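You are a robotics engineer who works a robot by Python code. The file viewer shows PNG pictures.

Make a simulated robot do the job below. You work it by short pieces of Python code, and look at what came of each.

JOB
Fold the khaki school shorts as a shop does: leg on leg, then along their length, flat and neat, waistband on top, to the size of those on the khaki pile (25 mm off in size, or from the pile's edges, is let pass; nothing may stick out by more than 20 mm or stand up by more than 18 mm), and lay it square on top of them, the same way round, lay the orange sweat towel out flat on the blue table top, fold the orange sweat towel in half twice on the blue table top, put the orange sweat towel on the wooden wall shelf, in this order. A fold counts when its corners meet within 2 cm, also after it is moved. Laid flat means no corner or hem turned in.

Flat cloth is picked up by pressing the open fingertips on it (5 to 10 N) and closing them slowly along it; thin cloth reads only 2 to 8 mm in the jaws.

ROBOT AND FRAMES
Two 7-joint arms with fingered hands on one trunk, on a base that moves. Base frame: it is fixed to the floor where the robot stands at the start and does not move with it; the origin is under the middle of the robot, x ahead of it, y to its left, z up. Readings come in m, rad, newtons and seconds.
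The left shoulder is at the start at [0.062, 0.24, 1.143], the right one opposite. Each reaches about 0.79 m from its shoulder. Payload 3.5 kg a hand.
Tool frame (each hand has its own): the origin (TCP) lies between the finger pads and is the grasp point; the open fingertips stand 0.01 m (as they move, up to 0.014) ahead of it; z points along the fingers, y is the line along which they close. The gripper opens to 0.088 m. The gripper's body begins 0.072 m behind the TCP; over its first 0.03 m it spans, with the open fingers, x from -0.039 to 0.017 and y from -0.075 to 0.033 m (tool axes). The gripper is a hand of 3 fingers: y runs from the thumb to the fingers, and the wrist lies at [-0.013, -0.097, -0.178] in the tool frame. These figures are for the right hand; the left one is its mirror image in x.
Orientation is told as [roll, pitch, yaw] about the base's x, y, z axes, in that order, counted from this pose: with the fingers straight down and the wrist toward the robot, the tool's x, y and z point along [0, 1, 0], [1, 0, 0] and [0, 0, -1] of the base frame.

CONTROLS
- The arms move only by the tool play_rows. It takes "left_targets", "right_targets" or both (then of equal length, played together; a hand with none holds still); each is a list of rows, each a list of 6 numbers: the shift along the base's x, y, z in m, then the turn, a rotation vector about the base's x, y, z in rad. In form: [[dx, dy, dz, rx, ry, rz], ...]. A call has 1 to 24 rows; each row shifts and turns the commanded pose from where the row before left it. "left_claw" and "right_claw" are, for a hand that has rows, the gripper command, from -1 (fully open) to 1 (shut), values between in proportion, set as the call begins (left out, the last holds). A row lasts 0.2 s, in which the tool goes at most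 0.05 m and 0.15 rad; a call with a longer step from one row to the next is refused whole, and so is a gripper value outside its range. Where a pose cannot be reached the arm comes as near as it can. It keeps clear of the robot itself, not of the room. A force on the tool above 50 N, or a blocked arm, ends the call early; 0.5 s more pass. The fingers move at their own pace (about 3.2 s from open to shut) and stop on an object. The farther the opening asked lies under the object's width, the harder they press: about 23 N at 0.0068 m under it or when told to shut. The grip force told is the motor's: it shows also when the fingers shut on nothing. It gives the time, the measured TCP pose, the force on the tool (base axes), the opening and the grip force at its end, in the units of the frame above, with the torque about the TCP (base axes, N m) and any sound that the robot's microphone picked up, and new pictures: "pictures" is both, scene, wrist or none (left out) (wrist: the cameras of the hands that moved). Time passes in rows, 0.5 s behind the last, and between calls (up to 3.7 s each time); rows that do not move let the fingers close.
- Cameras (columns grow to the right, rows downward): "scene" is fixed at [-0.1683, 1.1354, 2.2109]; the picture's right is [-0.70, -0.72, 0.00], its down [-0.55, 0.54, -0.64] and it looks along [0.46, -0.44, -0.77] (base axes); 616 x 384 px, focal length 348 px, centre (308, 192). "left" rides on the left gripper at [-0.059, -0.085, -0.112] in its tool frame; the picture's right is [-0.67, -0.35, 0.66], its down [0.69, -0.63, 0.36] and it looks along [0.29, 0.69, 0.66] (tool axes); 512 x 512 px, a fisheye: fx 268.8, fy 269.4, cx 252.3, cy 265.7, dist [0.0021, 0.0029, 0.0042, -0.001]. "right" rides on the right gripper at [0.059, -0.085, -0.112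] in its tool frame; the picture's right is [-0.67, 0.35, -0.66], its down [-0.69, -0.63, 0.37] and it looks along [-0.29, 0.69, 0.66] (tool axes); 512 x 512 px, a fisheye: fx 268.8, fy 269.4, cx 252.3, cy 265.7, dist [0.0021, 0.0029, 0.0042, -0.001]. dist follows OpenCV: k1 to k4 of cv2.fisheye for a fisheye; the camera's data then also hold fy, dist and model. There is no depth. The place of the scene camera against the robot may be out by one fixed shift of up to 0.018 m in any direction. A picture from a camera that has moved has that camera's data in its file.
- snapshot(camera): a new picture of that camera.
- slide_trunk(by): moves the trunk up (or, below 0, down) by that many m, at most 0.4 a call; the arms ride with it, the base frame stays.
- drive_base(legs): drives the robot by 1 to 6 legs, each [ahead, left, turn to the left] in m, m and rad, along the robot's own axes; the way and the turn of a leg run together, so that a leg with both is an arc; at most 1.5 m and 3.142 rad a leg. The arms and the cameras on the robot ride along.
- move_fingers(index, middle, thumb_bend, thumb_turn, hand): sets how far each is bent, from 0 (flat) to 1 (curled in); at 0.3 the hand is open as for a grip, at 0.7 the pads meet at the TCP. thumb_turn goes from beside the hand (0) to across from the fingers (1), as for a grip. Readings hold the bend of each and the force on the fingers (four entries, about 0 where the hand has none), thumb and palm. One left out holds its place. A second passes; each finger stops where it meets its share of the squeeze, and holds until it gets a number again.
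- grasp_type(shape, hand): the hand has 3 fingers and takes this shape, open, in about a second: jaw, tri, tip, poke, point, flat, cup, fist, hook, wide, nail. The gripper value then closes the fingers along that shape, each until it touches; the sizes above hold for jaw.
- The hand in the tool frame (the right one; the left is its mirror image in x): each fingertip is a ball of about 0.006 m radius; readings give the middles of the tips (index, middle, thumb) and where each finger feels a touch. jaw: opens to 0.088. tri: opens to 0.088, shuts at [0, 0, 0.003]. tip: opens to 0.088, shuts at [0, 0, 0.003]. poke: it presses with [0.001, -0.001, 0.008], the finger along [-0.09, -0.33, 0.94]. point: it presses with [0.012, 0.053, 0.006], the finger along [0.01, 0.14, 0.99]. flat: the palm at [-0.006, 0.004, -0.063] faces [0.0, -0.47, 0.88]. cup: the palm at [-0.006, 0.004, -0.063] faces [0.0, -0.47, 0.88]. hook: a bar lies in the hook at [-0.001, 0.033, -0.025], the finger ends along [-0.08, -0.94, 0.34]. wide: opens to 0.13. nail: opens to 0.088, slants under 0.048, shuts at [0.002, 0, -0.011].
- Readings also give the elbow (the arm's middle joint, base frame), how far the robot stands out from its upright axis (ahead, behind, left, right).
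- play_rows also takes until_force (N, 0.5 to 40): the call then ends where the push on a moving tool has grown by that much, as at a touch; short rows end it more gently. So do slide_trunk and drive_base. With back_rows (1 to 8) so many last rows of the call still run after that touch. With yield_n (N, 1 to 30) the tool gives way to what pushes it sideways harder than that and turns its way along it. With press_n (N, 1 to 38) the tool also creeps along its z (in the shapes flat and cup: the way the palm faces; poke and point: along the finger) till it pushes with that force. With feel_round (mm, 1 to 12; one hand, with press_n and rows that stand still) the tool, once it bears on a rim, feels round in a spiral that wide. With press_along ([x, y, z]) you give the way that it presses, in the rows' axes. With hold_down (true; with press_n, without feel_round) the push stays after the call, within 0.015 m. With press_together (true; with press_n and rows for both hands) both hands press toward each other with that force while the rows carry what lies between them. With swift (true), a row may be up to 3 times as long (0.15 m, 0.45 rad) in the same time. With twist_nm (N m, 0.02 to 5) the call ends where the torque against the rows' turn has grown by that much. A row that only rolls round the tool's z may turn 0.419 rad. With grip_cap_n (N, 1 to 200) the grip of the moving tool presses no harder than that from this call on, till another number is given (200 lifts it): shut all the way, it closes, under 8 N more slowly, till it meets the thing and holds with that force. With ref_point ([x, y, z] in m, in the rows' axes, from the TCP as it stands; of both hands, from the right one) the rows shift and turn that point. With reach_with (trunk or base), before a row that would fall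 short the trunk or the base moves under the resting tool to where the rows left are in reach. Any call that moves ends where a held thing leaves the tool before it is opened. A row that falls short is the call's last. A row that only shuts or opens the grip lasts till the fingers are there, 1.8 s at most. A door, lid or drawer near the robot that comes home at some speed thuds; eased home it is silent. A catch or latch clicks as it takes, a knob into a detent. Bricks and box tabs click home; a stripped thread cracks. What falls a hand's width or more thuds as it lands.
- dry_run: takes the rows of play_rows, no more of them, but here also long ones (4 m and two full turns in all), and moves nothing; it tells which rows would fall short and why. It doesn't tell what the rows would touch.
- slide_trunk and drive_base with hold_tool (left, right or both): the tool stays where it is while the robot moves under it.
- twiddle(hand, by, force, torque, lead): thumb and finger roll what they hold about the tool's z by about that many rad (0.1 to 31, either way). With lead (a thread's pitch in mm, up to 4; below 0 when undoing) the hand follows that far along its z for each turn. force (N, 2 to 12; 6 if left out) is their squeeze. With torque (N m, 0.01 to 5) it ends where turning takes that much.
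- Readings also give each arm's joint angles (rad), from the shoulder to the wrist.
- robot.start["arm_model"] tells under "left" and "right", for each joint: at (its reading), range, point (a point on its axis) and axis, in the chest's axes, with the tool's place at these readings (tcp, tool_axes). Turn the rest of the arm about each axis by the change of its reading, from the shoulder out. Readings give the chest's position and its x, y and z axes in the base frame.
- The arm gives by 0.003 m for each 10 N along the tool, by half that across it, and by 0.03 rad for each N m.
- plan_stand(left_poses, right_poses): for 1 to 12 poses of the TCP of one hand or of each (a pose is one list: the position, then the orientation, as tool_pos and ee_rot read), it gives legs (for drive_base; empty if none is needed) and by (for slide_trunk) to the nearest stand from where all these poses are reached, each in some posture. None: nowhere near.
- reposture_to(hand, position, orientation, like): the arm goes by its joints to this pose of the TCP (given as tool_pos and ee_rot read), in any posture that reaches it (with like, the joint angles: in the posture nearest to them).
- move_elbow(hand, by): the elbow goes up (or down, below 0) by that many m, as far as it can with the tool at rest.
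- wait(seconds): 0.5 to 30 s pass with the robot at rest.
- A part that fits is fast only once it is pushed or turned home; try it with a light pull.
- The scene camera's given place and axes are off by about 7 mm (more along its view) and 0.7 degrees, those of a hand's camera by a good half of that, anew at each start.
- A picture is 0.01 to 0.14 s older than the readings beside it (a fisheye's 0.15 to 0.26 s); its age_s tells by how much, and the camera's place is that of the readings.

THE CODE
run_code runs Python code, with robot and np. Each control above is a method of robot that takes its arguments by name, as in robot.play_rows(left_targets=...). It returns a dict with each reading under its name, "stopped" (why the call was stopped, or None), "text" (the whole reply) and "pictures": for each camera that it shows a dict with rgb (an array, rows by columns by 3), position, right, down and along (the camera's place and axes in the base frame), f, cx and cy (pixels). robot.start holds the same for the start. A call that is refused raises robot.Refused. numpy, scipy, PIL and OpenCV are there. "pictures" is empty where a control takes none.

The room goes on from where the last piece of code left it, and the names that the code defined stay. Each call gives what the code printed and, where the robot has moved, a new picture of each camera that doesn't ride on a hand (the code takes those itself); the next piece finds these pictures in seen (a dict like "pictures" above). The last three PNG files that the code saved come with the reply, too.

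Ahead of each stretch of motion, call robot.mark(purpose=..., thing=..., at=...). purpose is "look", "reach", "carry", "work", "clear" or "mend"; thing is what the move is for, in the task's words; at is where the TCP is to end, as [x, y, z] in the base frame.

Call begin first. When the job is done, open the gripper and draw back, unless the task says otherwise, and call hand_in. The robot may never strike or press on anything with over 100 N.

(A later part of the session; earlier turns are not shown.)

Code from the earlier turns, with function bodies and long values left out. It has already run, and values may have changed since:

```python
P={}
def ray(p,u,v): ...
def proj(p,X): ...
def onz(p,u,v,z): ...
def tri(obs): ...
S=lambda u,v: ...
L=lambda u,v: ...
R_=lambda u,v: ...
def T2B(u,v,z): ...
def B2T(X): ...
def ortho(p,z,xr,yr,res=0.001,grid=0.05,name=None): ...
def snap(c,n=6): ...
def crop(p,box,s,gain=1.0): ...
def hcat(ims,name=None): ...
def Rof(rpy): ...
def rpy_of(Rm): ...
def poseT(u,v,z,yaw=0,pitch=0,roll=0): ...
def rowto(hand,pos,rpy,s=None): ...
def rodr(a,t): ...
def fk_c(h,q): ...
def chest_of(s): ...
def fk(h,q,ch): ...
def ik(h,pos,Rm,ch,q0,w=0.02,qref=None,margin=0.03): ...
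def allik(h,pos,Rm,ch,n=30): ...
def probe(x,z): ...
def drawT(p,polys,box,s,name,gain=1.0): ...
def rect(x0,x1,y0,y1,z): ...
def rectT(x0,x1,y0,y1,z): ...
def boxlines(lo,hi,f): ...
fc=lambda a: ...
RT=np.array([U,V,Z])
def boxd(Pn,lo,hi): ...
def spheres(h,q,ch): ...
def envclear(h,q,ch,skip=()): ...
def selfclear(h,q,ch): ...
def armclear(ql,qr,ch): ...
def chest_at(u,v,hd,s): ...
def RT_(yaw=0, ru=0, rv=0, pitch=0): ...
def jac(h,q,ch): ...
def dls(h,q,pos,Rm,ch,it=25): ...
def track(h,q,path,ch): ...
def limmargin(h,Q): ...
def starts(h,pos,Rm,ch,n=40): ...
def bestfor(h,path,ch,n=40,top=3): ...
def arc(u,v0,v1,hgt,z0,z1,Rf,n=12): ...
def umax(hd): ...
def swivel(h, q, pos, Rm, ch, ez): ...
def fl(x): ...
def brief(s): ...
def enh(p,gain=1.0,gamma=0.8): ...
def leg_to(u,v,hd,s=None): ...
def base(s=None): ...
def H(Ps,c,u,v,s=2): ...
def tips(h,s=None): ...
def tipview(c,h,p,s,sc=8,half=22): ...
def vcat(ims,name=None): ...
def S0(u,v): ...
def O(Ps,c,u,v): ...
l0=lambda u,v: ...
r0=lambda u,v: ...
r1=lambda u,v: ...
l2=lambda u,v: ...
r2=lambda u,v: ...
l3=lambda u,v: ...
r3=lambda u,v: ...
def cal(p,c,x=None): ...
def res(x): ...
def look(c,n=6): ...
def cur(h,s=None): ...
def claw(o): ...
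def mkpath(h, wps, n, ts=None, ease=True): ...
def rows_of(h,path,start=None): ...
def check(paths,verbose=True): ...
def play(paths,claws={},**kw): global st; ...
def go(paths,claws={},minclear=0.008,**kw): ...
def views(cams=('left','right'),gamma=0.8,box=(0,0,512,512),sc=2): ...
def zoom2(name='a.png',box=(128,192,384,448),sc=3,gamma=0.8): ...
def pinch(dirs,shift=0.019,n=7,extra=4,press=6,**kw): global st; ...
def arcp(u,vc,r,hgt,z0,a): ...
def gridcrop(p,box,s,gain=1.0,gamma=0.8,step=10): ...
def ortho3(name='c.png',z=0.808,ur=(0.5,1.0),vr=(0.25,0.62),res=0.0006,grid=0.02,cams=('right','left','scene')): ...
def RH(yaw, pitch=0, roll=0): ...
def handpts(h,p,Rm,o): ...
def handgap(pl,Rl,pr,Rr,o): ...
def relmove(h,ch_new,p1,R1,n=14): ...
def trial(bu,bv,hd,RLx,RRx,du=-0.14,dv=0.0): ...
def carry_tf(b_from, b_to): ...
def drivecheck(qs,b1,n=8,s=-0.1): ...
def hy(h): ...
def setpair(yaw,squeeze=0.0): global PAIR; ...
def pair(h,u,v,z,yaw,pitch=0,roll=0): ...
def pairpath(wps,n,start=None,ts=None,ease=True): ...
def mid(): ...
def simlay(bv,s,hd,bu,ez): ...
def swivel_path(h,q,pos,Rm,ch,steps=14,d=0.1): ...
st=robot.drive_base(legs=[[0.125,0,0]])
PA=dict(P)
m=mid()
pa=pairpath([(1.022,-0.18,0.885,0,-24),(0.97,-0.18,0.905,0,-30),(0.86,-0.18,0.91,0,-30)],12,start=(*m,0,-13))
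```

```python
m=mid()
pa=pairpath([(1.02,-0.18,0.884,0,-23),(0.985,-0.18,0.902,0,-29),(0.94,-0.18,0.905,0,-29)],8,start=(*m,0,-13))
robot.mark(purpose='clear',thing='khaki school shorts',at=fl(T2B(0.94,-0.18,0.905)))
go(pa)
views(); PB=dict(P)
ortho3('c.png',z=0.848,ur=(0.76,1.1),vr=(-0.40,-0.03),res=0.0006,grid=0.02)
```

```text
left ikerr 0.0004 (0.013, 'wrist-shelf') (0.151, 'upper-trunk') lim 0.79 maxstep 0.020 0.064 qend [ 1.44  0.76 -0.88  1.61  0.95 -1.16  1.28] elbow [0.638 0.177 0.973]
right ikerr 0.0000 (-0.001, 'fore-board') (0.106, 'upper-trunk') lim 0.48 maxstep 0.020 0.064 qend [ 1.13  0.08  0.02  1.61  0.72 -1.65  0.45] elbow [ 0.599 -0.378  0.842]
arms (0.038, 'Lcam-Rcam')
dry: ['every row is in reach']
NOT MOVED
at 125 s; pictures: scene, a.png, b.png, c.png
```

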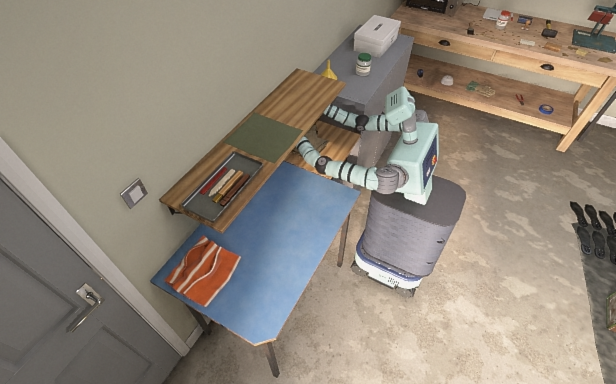

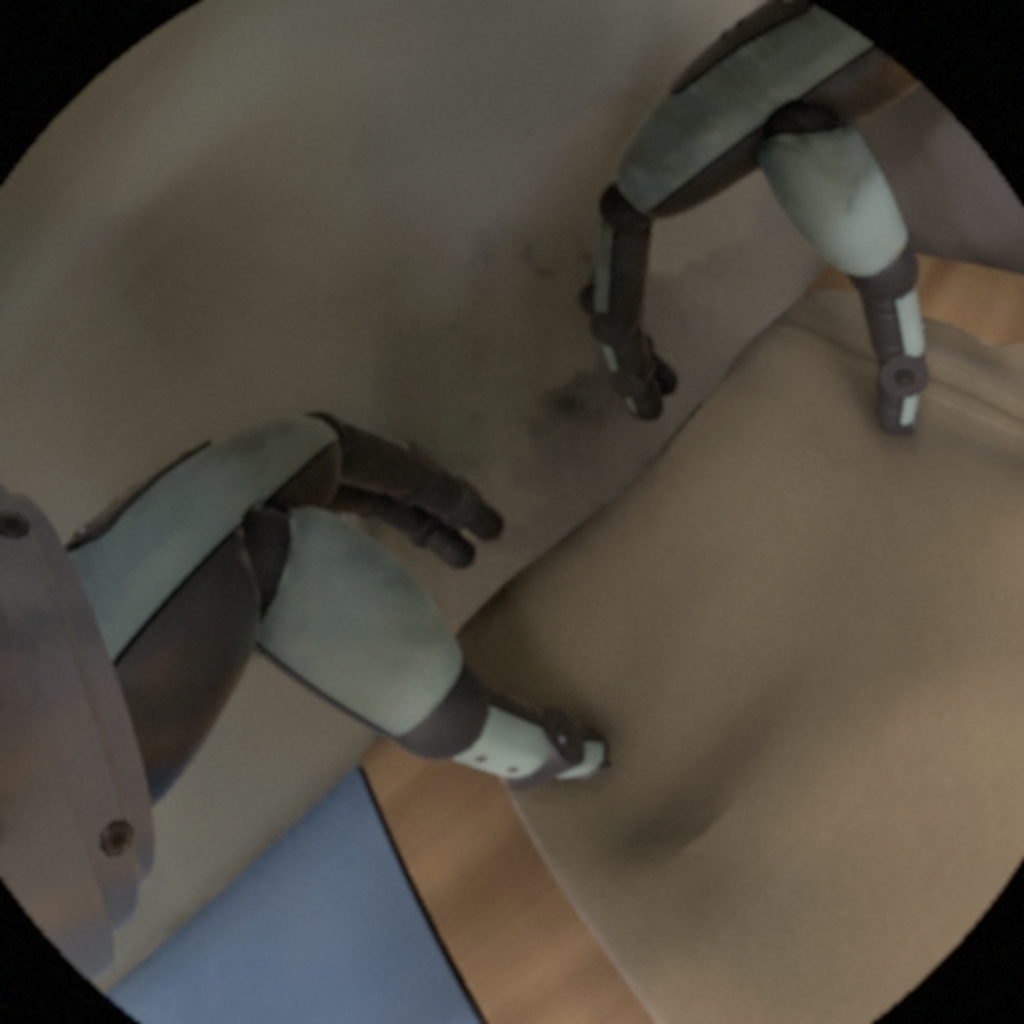

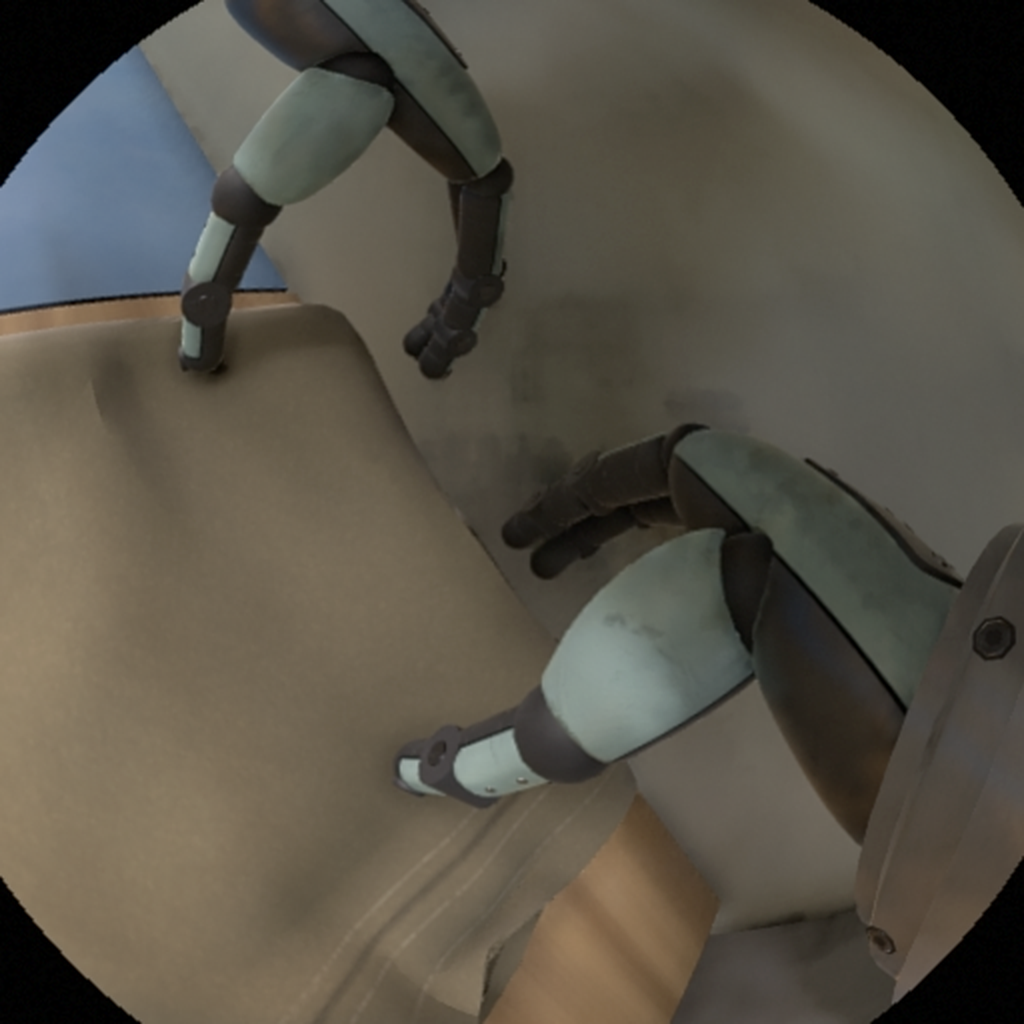

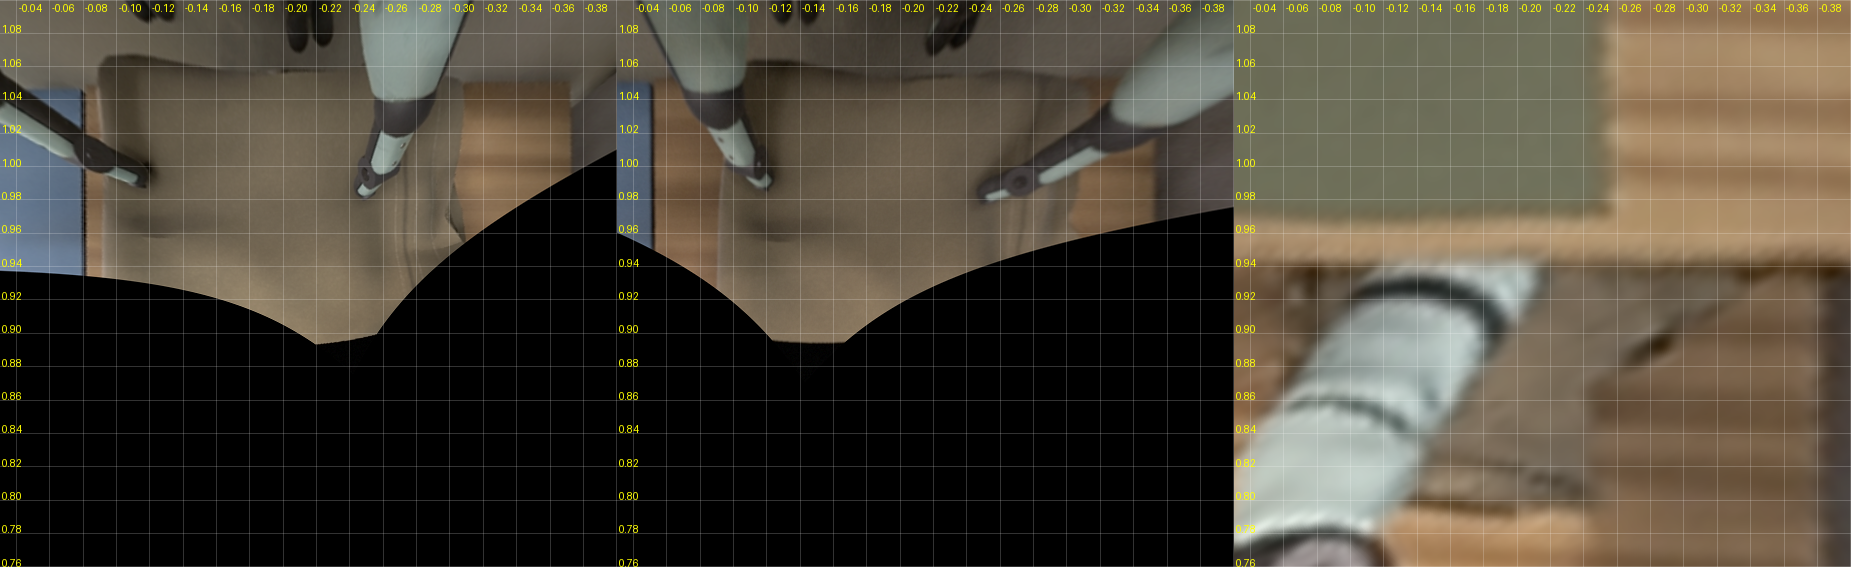

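```python
m=mid()
pa=pairpath([(1.018,-0.18,0.897,0,-25)],5,start=(*m,0,-13))
for h in pa:
    print(h,[float(np.round(min(((X@RT.T)[:9,2]-r[:9])),3)) for X,r in [handpts(h,*p,0.068) for p in pa[h]]])
robot.mark(purpose='clear',thing='khaki school shorts',at=fl(T2B(0.89,-0.18,0.897)))
if go(pa):
    views(); PB=dict(P)
    b0=base(); drivecheck({h:np.array(st[h+'_joint angles']) for h in('left','right')},(b0[0]-0.13,b0[1],b0[2]),n=5)
```

```text
left [0.856, 0.862, 0.868, 0.874, 0.878]
right [0.853, 0.858, 0.864, 0.87, 0.874]
left ikerr 0.0004 (0.012, 'wrist-shelf') (0.15, 'upper-trunk') lim 0.77 maxstep 0.009 0.054 qend [ 1.58  0.59 -0.9   1.08  1.13 -0.96  0.9 ] elbow [0.66  0.118 0.992]
right ikerr 0.0003 (0.01, 'wrist-shelf') (0.124, 'upper-trunk') lim 0.56 maxstep 0.008 0.054 qend [ 1.36  0.16  0.04  1.1   0.72 -1.39  0.3 ] elbow [ 0.641 -0.379  0.908]
arms (0.037, 'Lcam-Rcam')
dry: ['every row is in reach']
t 126.9 stopped None
left T [ 1.0217 -0.1284  0.8991] rot [-0.161, -0.319, 0.059] F [-0.6, -0.4, 1.1] open 0.0661 grip 0.0 ff [0.0, 0.1, 0.0, 0.1, 0.0, 0.0] q [1.583, 0.585, -0.892, 1.08, 1.129, -0.981, 0.904] (0.008, 'wrist-shelf')
right T [ 1.0154 -0.2312  0.8954] rot [0.018, -0.311, 0.721] F [-0.3, 0.7, -0.2] open 0.0676 grip 0.0 ff [0.1, 0.1, 0.0, 0.0, 0.1, 0.1] q [1.361, 0.201, -0.026, 1.117, 0.764, -1.382, 0.346] (0.007, 'wrist-shelf')
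  >> left joints allow a turn about the tool's z of: [0.873, -1.222]
  >> right joints allow a turn about the tool's z of: [1.396, -0.873]
[ 0.245 -0.177  0.13 ] [((0.008, 'wrist-shelf'), array([ 1.02 , -0.13 ,  0.902])), ((0.007, 'wrist-shelf'), array([ 1.014, -0.232,  0.898]))]
[ 0.213 -0.177  0.129] [((0.008, 'wrist-shelf'), array([ 0.988, -0.13 ,  0.902])), ((0.007, 'wrist-shelf'), array([ 0.981, -0.232,  0.898]))]
[ 0.18  -0.177  0.129] [((0.008, 'wrist-shelf'), array([ 0.955, -0.13 ,  0.902])), ((0.007, 'wrist-shelf'), array([ 0.949, -0.232,  0.898]))]
[ 0.148 -0.177  0.128] [((0.008, 'wrist-shelf'), array([ 0.923, -0.13 ,  0.902])), ((0.007, 'wrist-shelf'), array([ 0.916, -0.232,  0.898]))]
[ 0.115 -0.177  0.127] [((0.014, 'wrist-shelf'), array([ 0.89 , -0.13 ,  0.902])), ((0.013, 'wrist-shelf'), array([ 0.884, -0.232,  0.898]))]
at 127 s; pictures: scene, a.png, b.png
```

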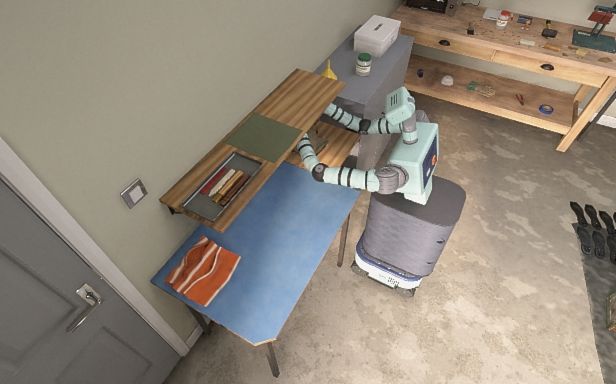

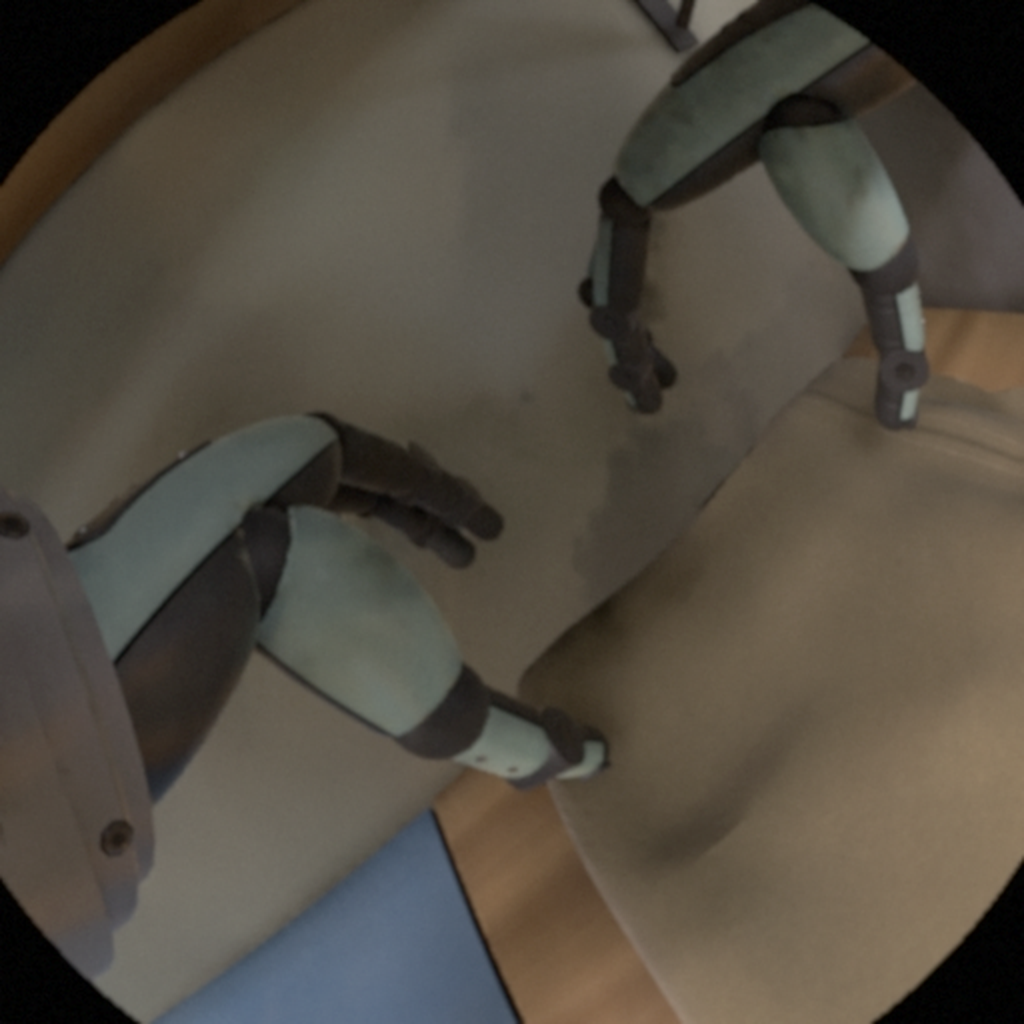

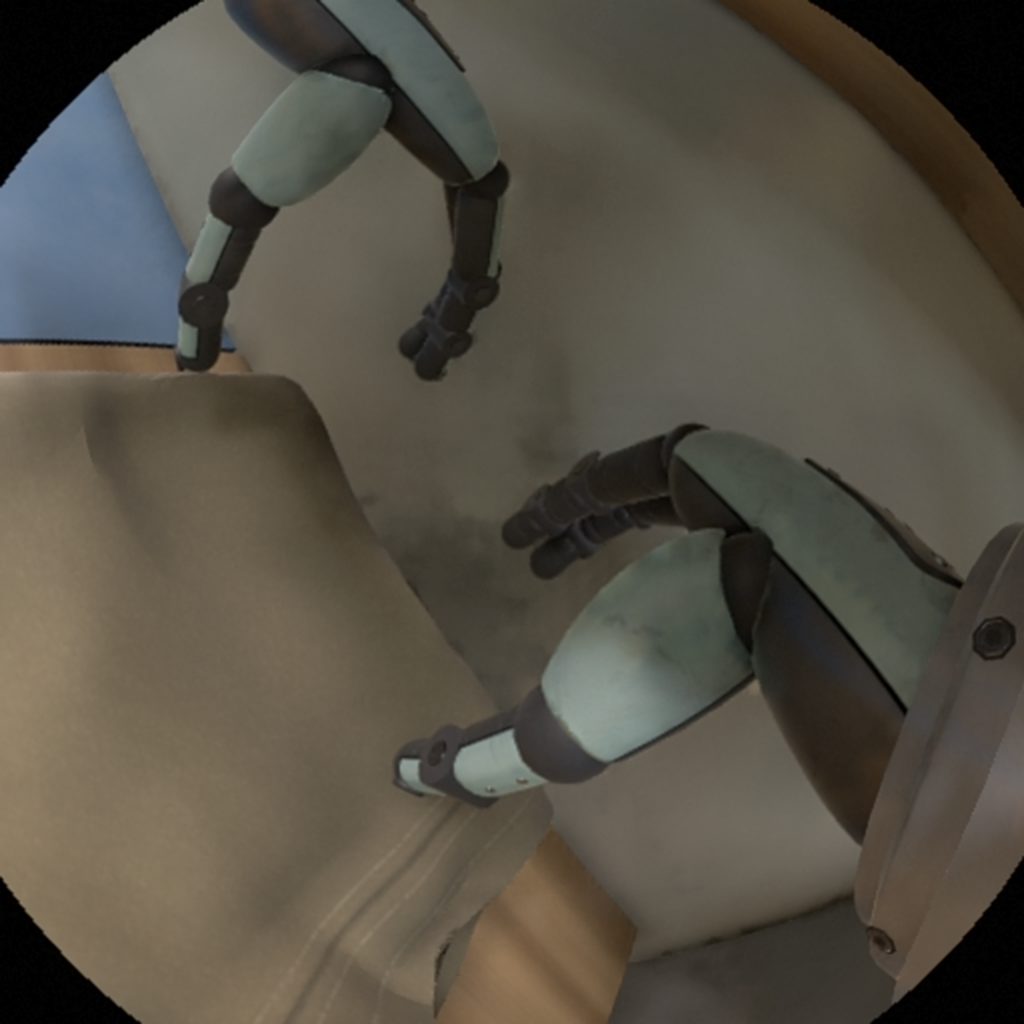

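```python
st=robot.drive_base(legs=[[-0.15,0,0]]); brief(st); print(base(),mid())
views(); PC=dict(P)
ortho3('c.png',z=0.845,ur=(0.76,1.1),vr=(-0.40,-0.03),res=0.0006,grid=0.02)
```

```text
t 128.8 stopped None
left T [ 0.8726 -0.1302  0.8985] rot [-0.162, -0.326, 0.058] F [0.0, -2.6, 0.4] open 0.0661 grip 0.1 ff [0.1, 0.0, 0.0, 0.0, 0.0, 0.0] q [1.578, 0.588, -0.892, 1.086, 1.121, -0.972, 0.908] (0.025, 'wrist-shelf')
right T [ 0.866  -0.2325  0.8948] rot [0.021, -0.314, 0.717] F [0.2, 0.5, 1.1] open 0.0676 grip 0.1 ff [0.0, 0.0, 0.0, 0.0, 0.0, 0.1] q [1.358, 0.201, -0.026, 1.119, 0.763, -1.379, 0.346] (0.024, 'wrist-shelf')
(np.float64(0.094), np.float64(-0.1728), np.float64(0.19)) [ 0.8693 -0.1814  0.8966]
at 129 s; pictures: scene, a.png, b.png, c.png
```

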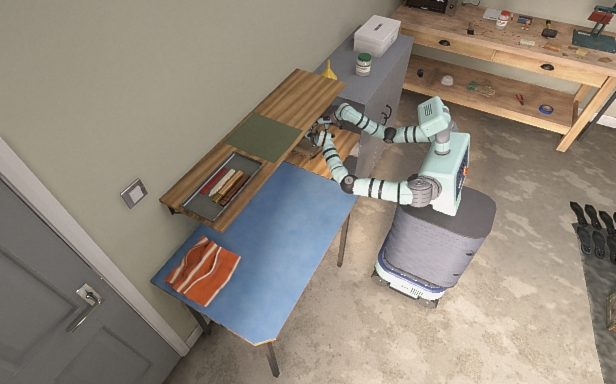

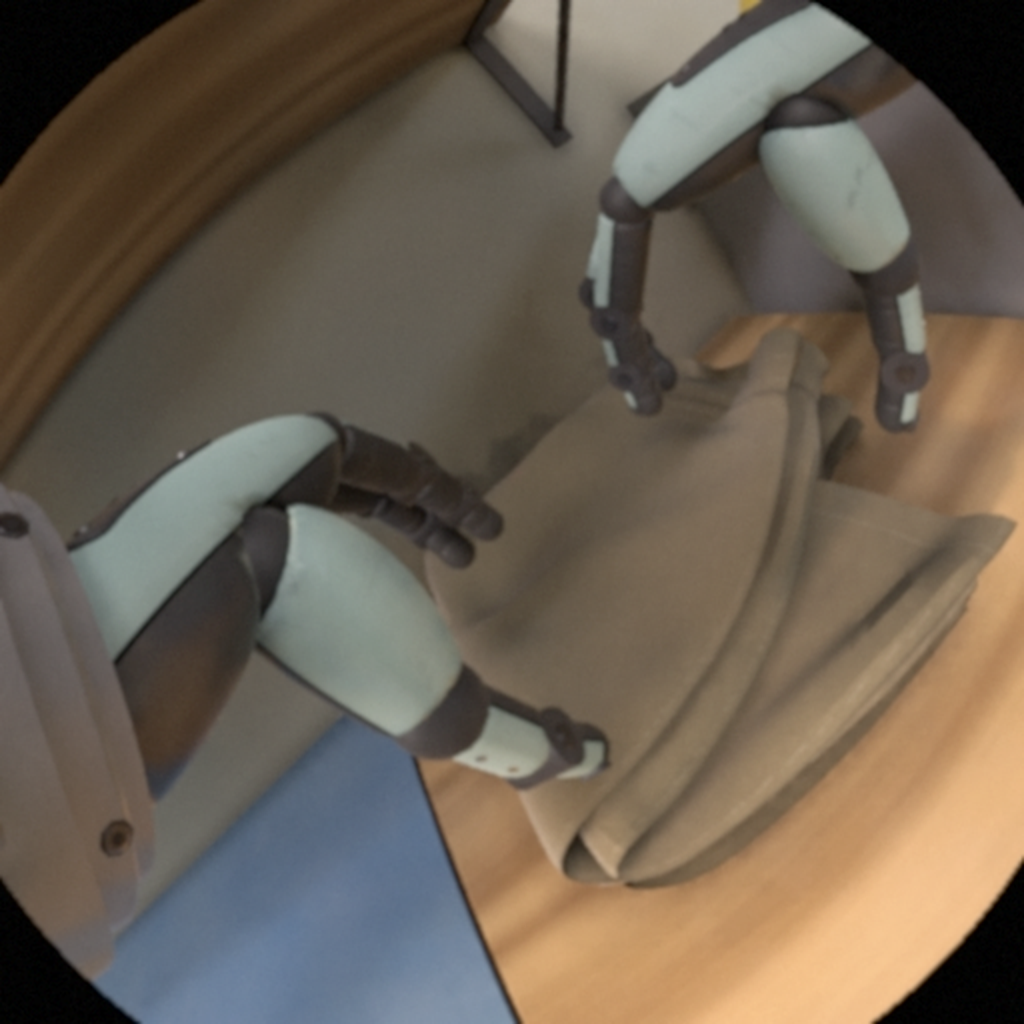

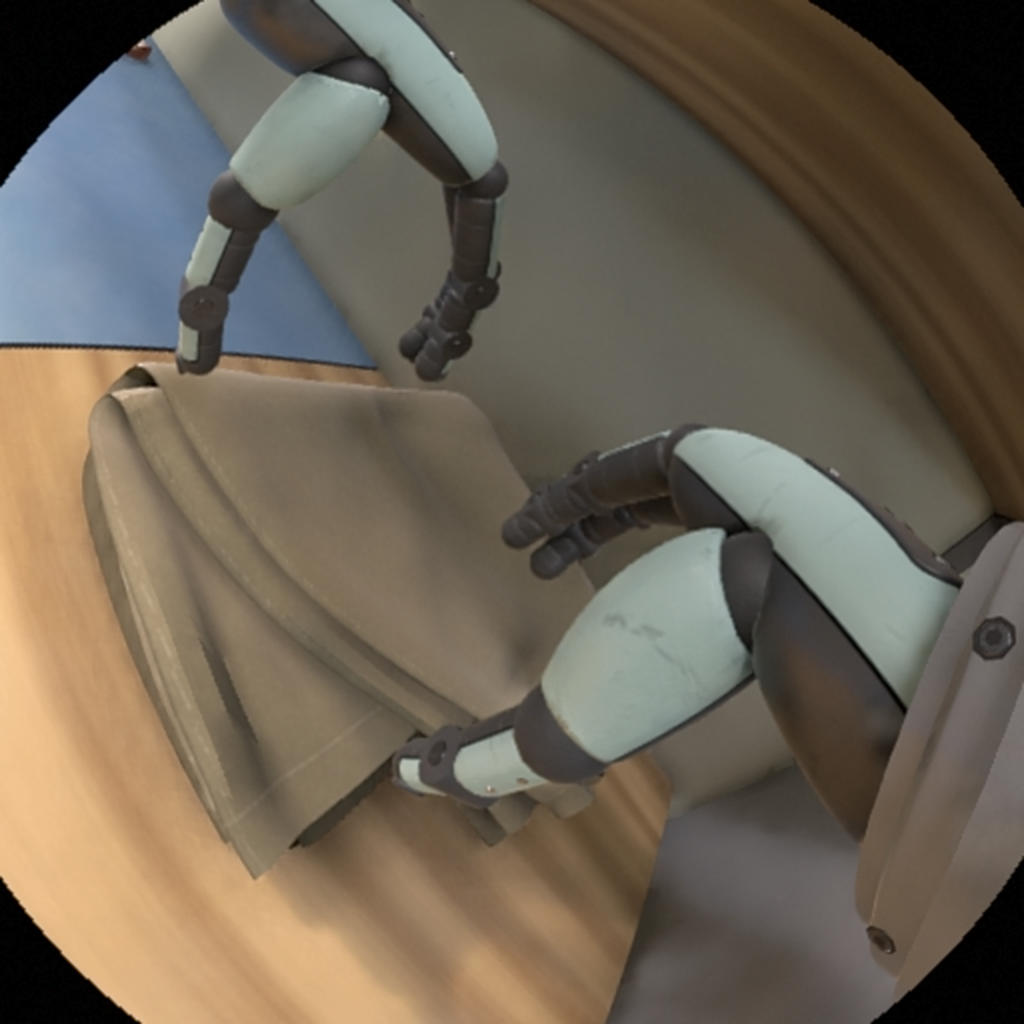

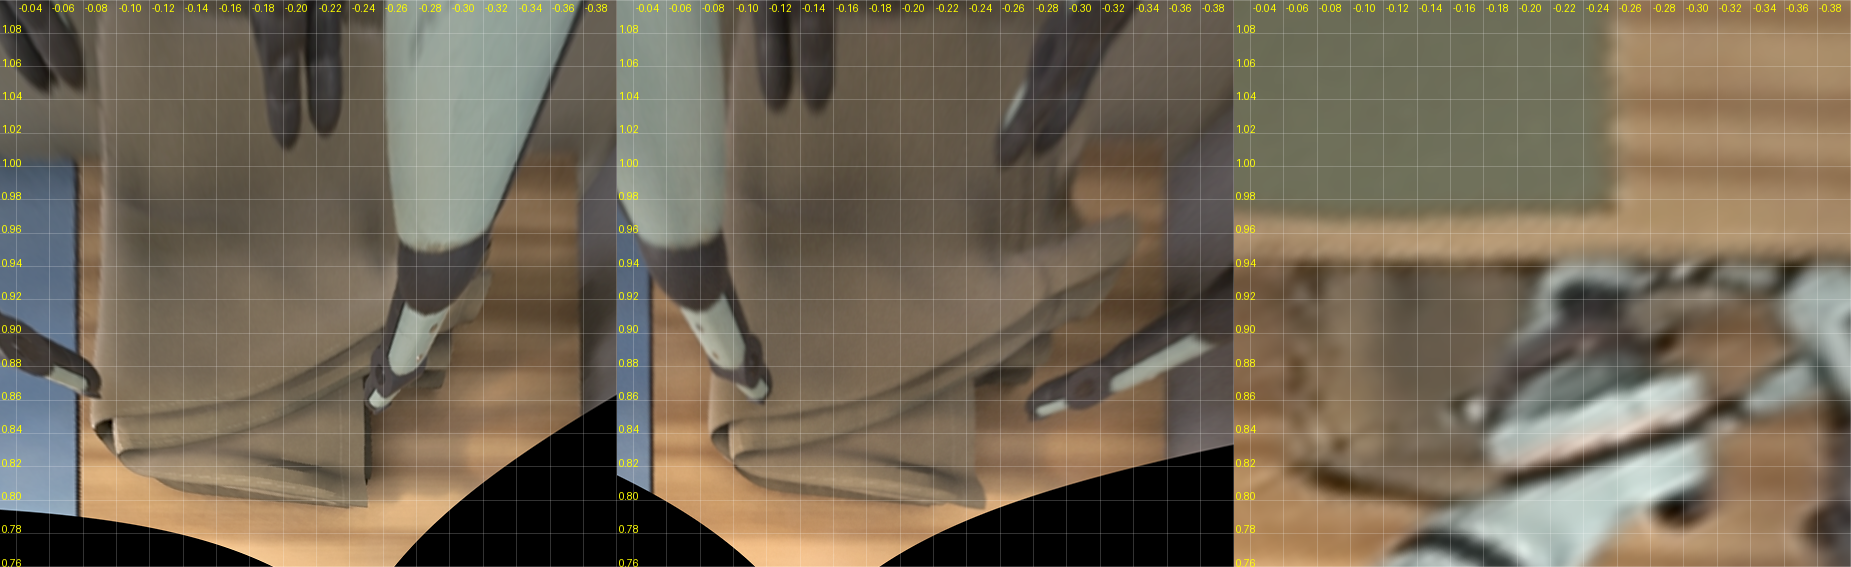

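```python
PC['left']=look('left',16); PC['right']=look('right',16)
gridcrop(PC['left'],(320,150,512,330),8,gain=1.25,gamma=0.8).save('a.png')
gridcrop(PC['right'],(100,320,330,450),7,gain=1.25,gamma=0.8).save('b.png')
for nm,a,b in [('hemcorner',(1015,522),(257,878)),('foldnear1',(582,833),(160,385)),('foldnear2',(618,878),(108,392))]:
    X,e=tri([H(PC,'left',*a),H(PC,'right',*b)]); print(nm,np.round(B2T(X),3),np.round(e,4))
for c in('left','right'): print(np.round(B2T(PC[c]['position']),3))
```

```text
hemcorner [ 0.796 -0.25   0.846] [0.0006 0.0006]
foldnear1 [ 0.847 -0.098  0.846] [0.0019 0.0019]
foldnear2 [ 0.826 -0.099  0.844] [0.0012 0.0012]
[ 0.748 -0.14   0.982]
[ 0.744 -0.227  0.974]
at 129 s; pictures: a.png, b.png
```

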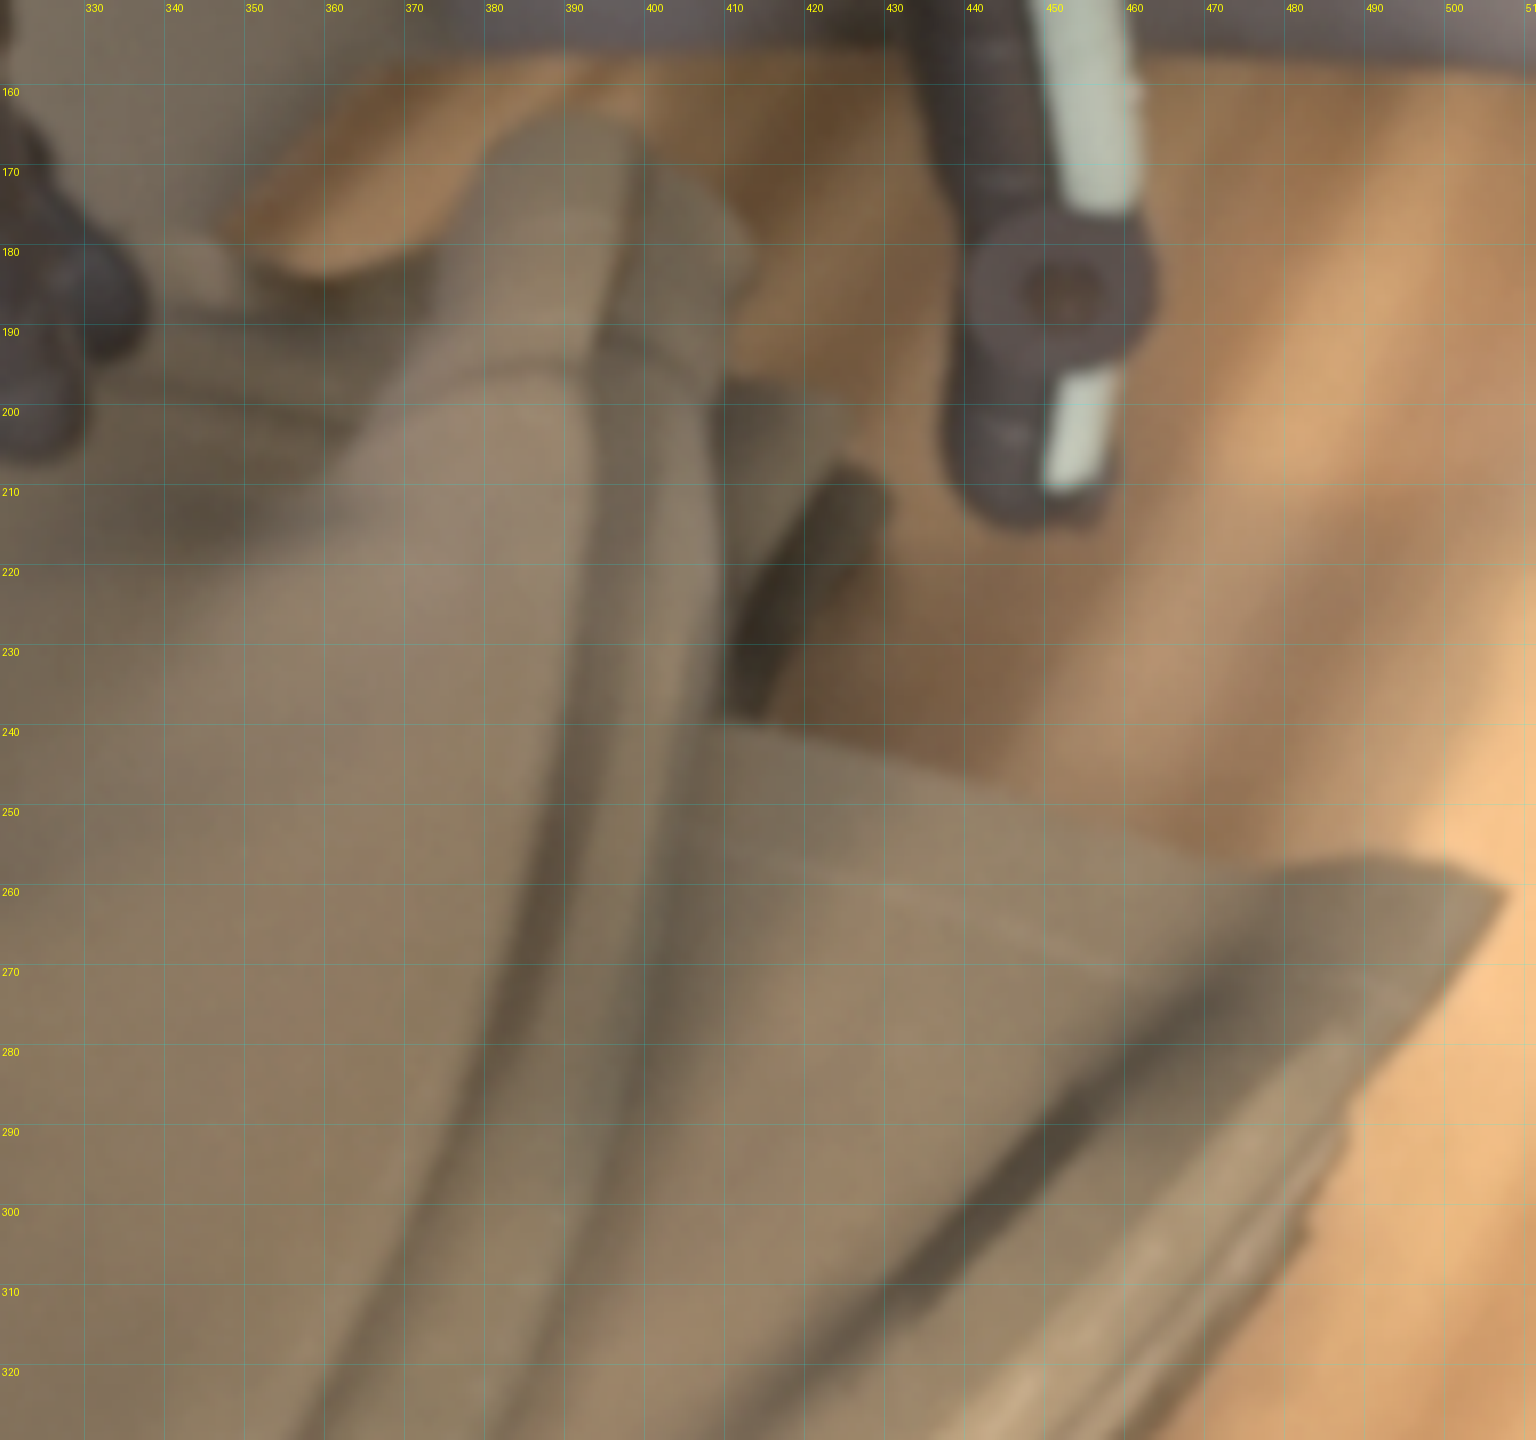

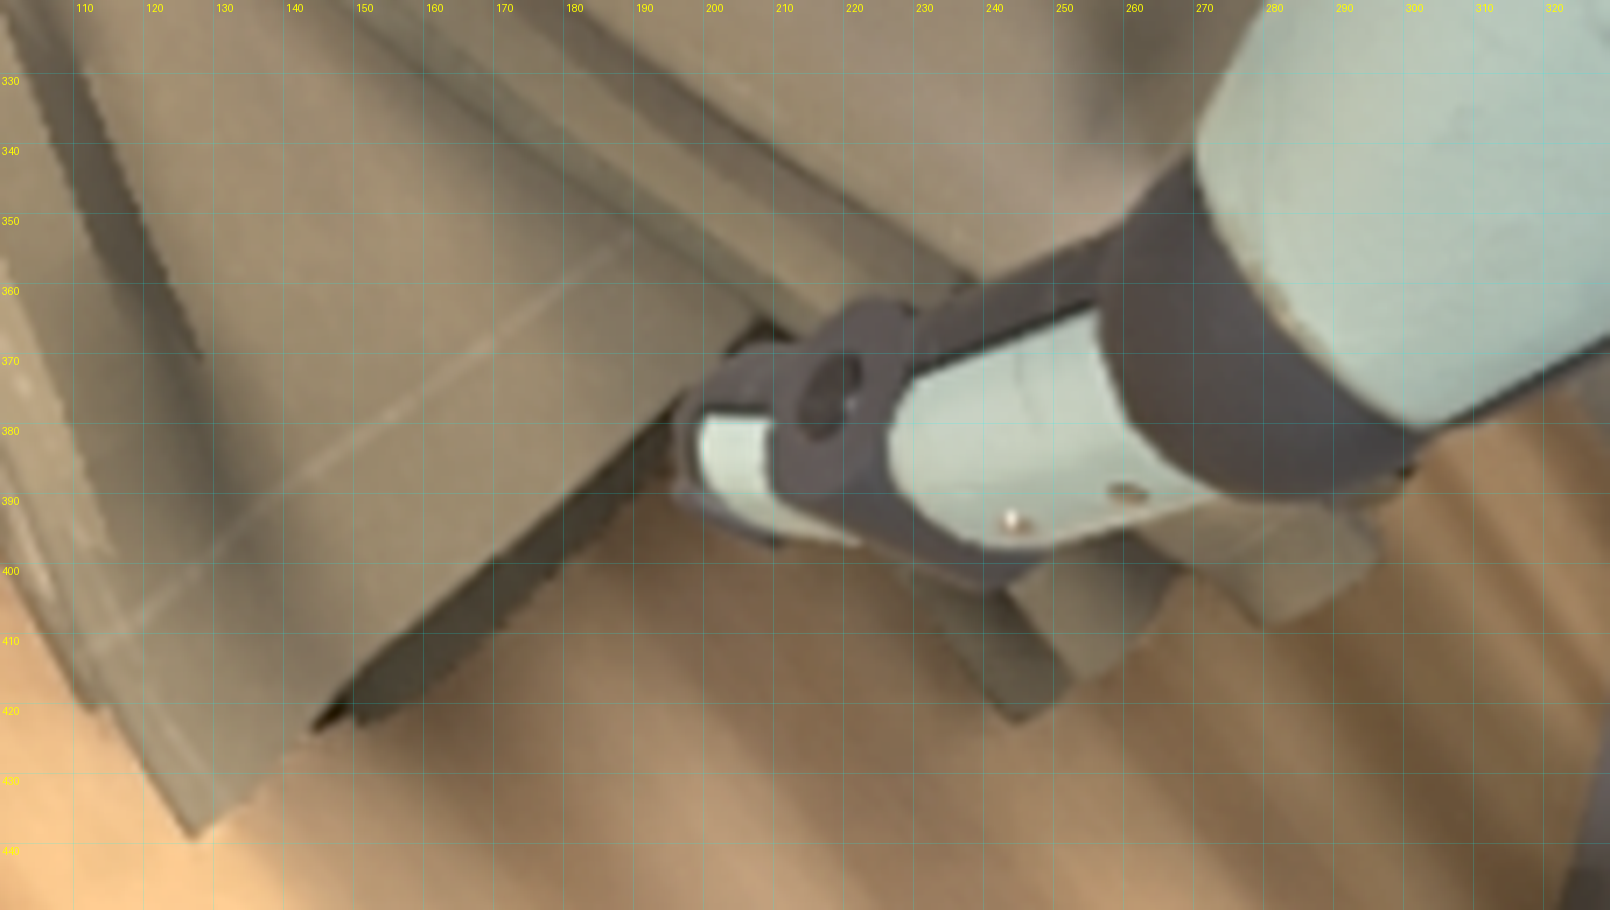

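```python
def T2(nm,*obs):
    X,e=tri(obs); print(nm,np.round(B2T(X),3),np.round(e,4)); return X
L_,R_=PC['left'],PC['right']
T2('wb low corner',(L_,414,183),(R_,281,409))
T2('wb up corner',(L_,400,168),(R_,297,398))
T2('pile top',(L_,427,202),(R_,254,417))
T2('pile low',(L_,431,211),(R_,245,423))
for z in (0.85,0.86,0.87,0.88): print(z,np.round(B2T(onz(L_,391,163,z)),3), np.round(B2T(onz(L_,385,195,z)),3))
gridcrop(PC['left'],(250,360,430,460),9,gain=1.25,gamma=0.8).save('a.png')
gridcrop(PC['right'],(30,165,260,340),7,gain=1.25,gamma=0.8).save('b.png')
P['scene']=look('scene',8); gridcrop(P['scene'],(280,115,340,170),15,gain=1.2).save('c.png')
```

```text
wb low corner [ 0.919 -0.32   0.837] [0.0001 0.0001]
wb up corner [ 0.927 -0.319  0.854] [0.0018 0.0018]
pile top [ 0.902 -0.31   0.823] [0.0003 0.0003]
pile low [ 0.905 -0.315  0.807] [0.0005 0.0005]
0.85 [ 0.955 -0.336  0.85 ] [ 0.926 -0.283  0.85 ]
0.86 [ 0.939 -0.322  0.86 ] [ 0.912 -0.272  0.86 ]
0.87 [ 0.924 -0.307  0.87 ] [ 0.899 -0.261  0.87 ]
0.88 [ 0.908 -0.292  0.88 ] [ 0.885 -0.25   0.88 ]
at 129 s; pictures: a.png, b.png, c.png
```

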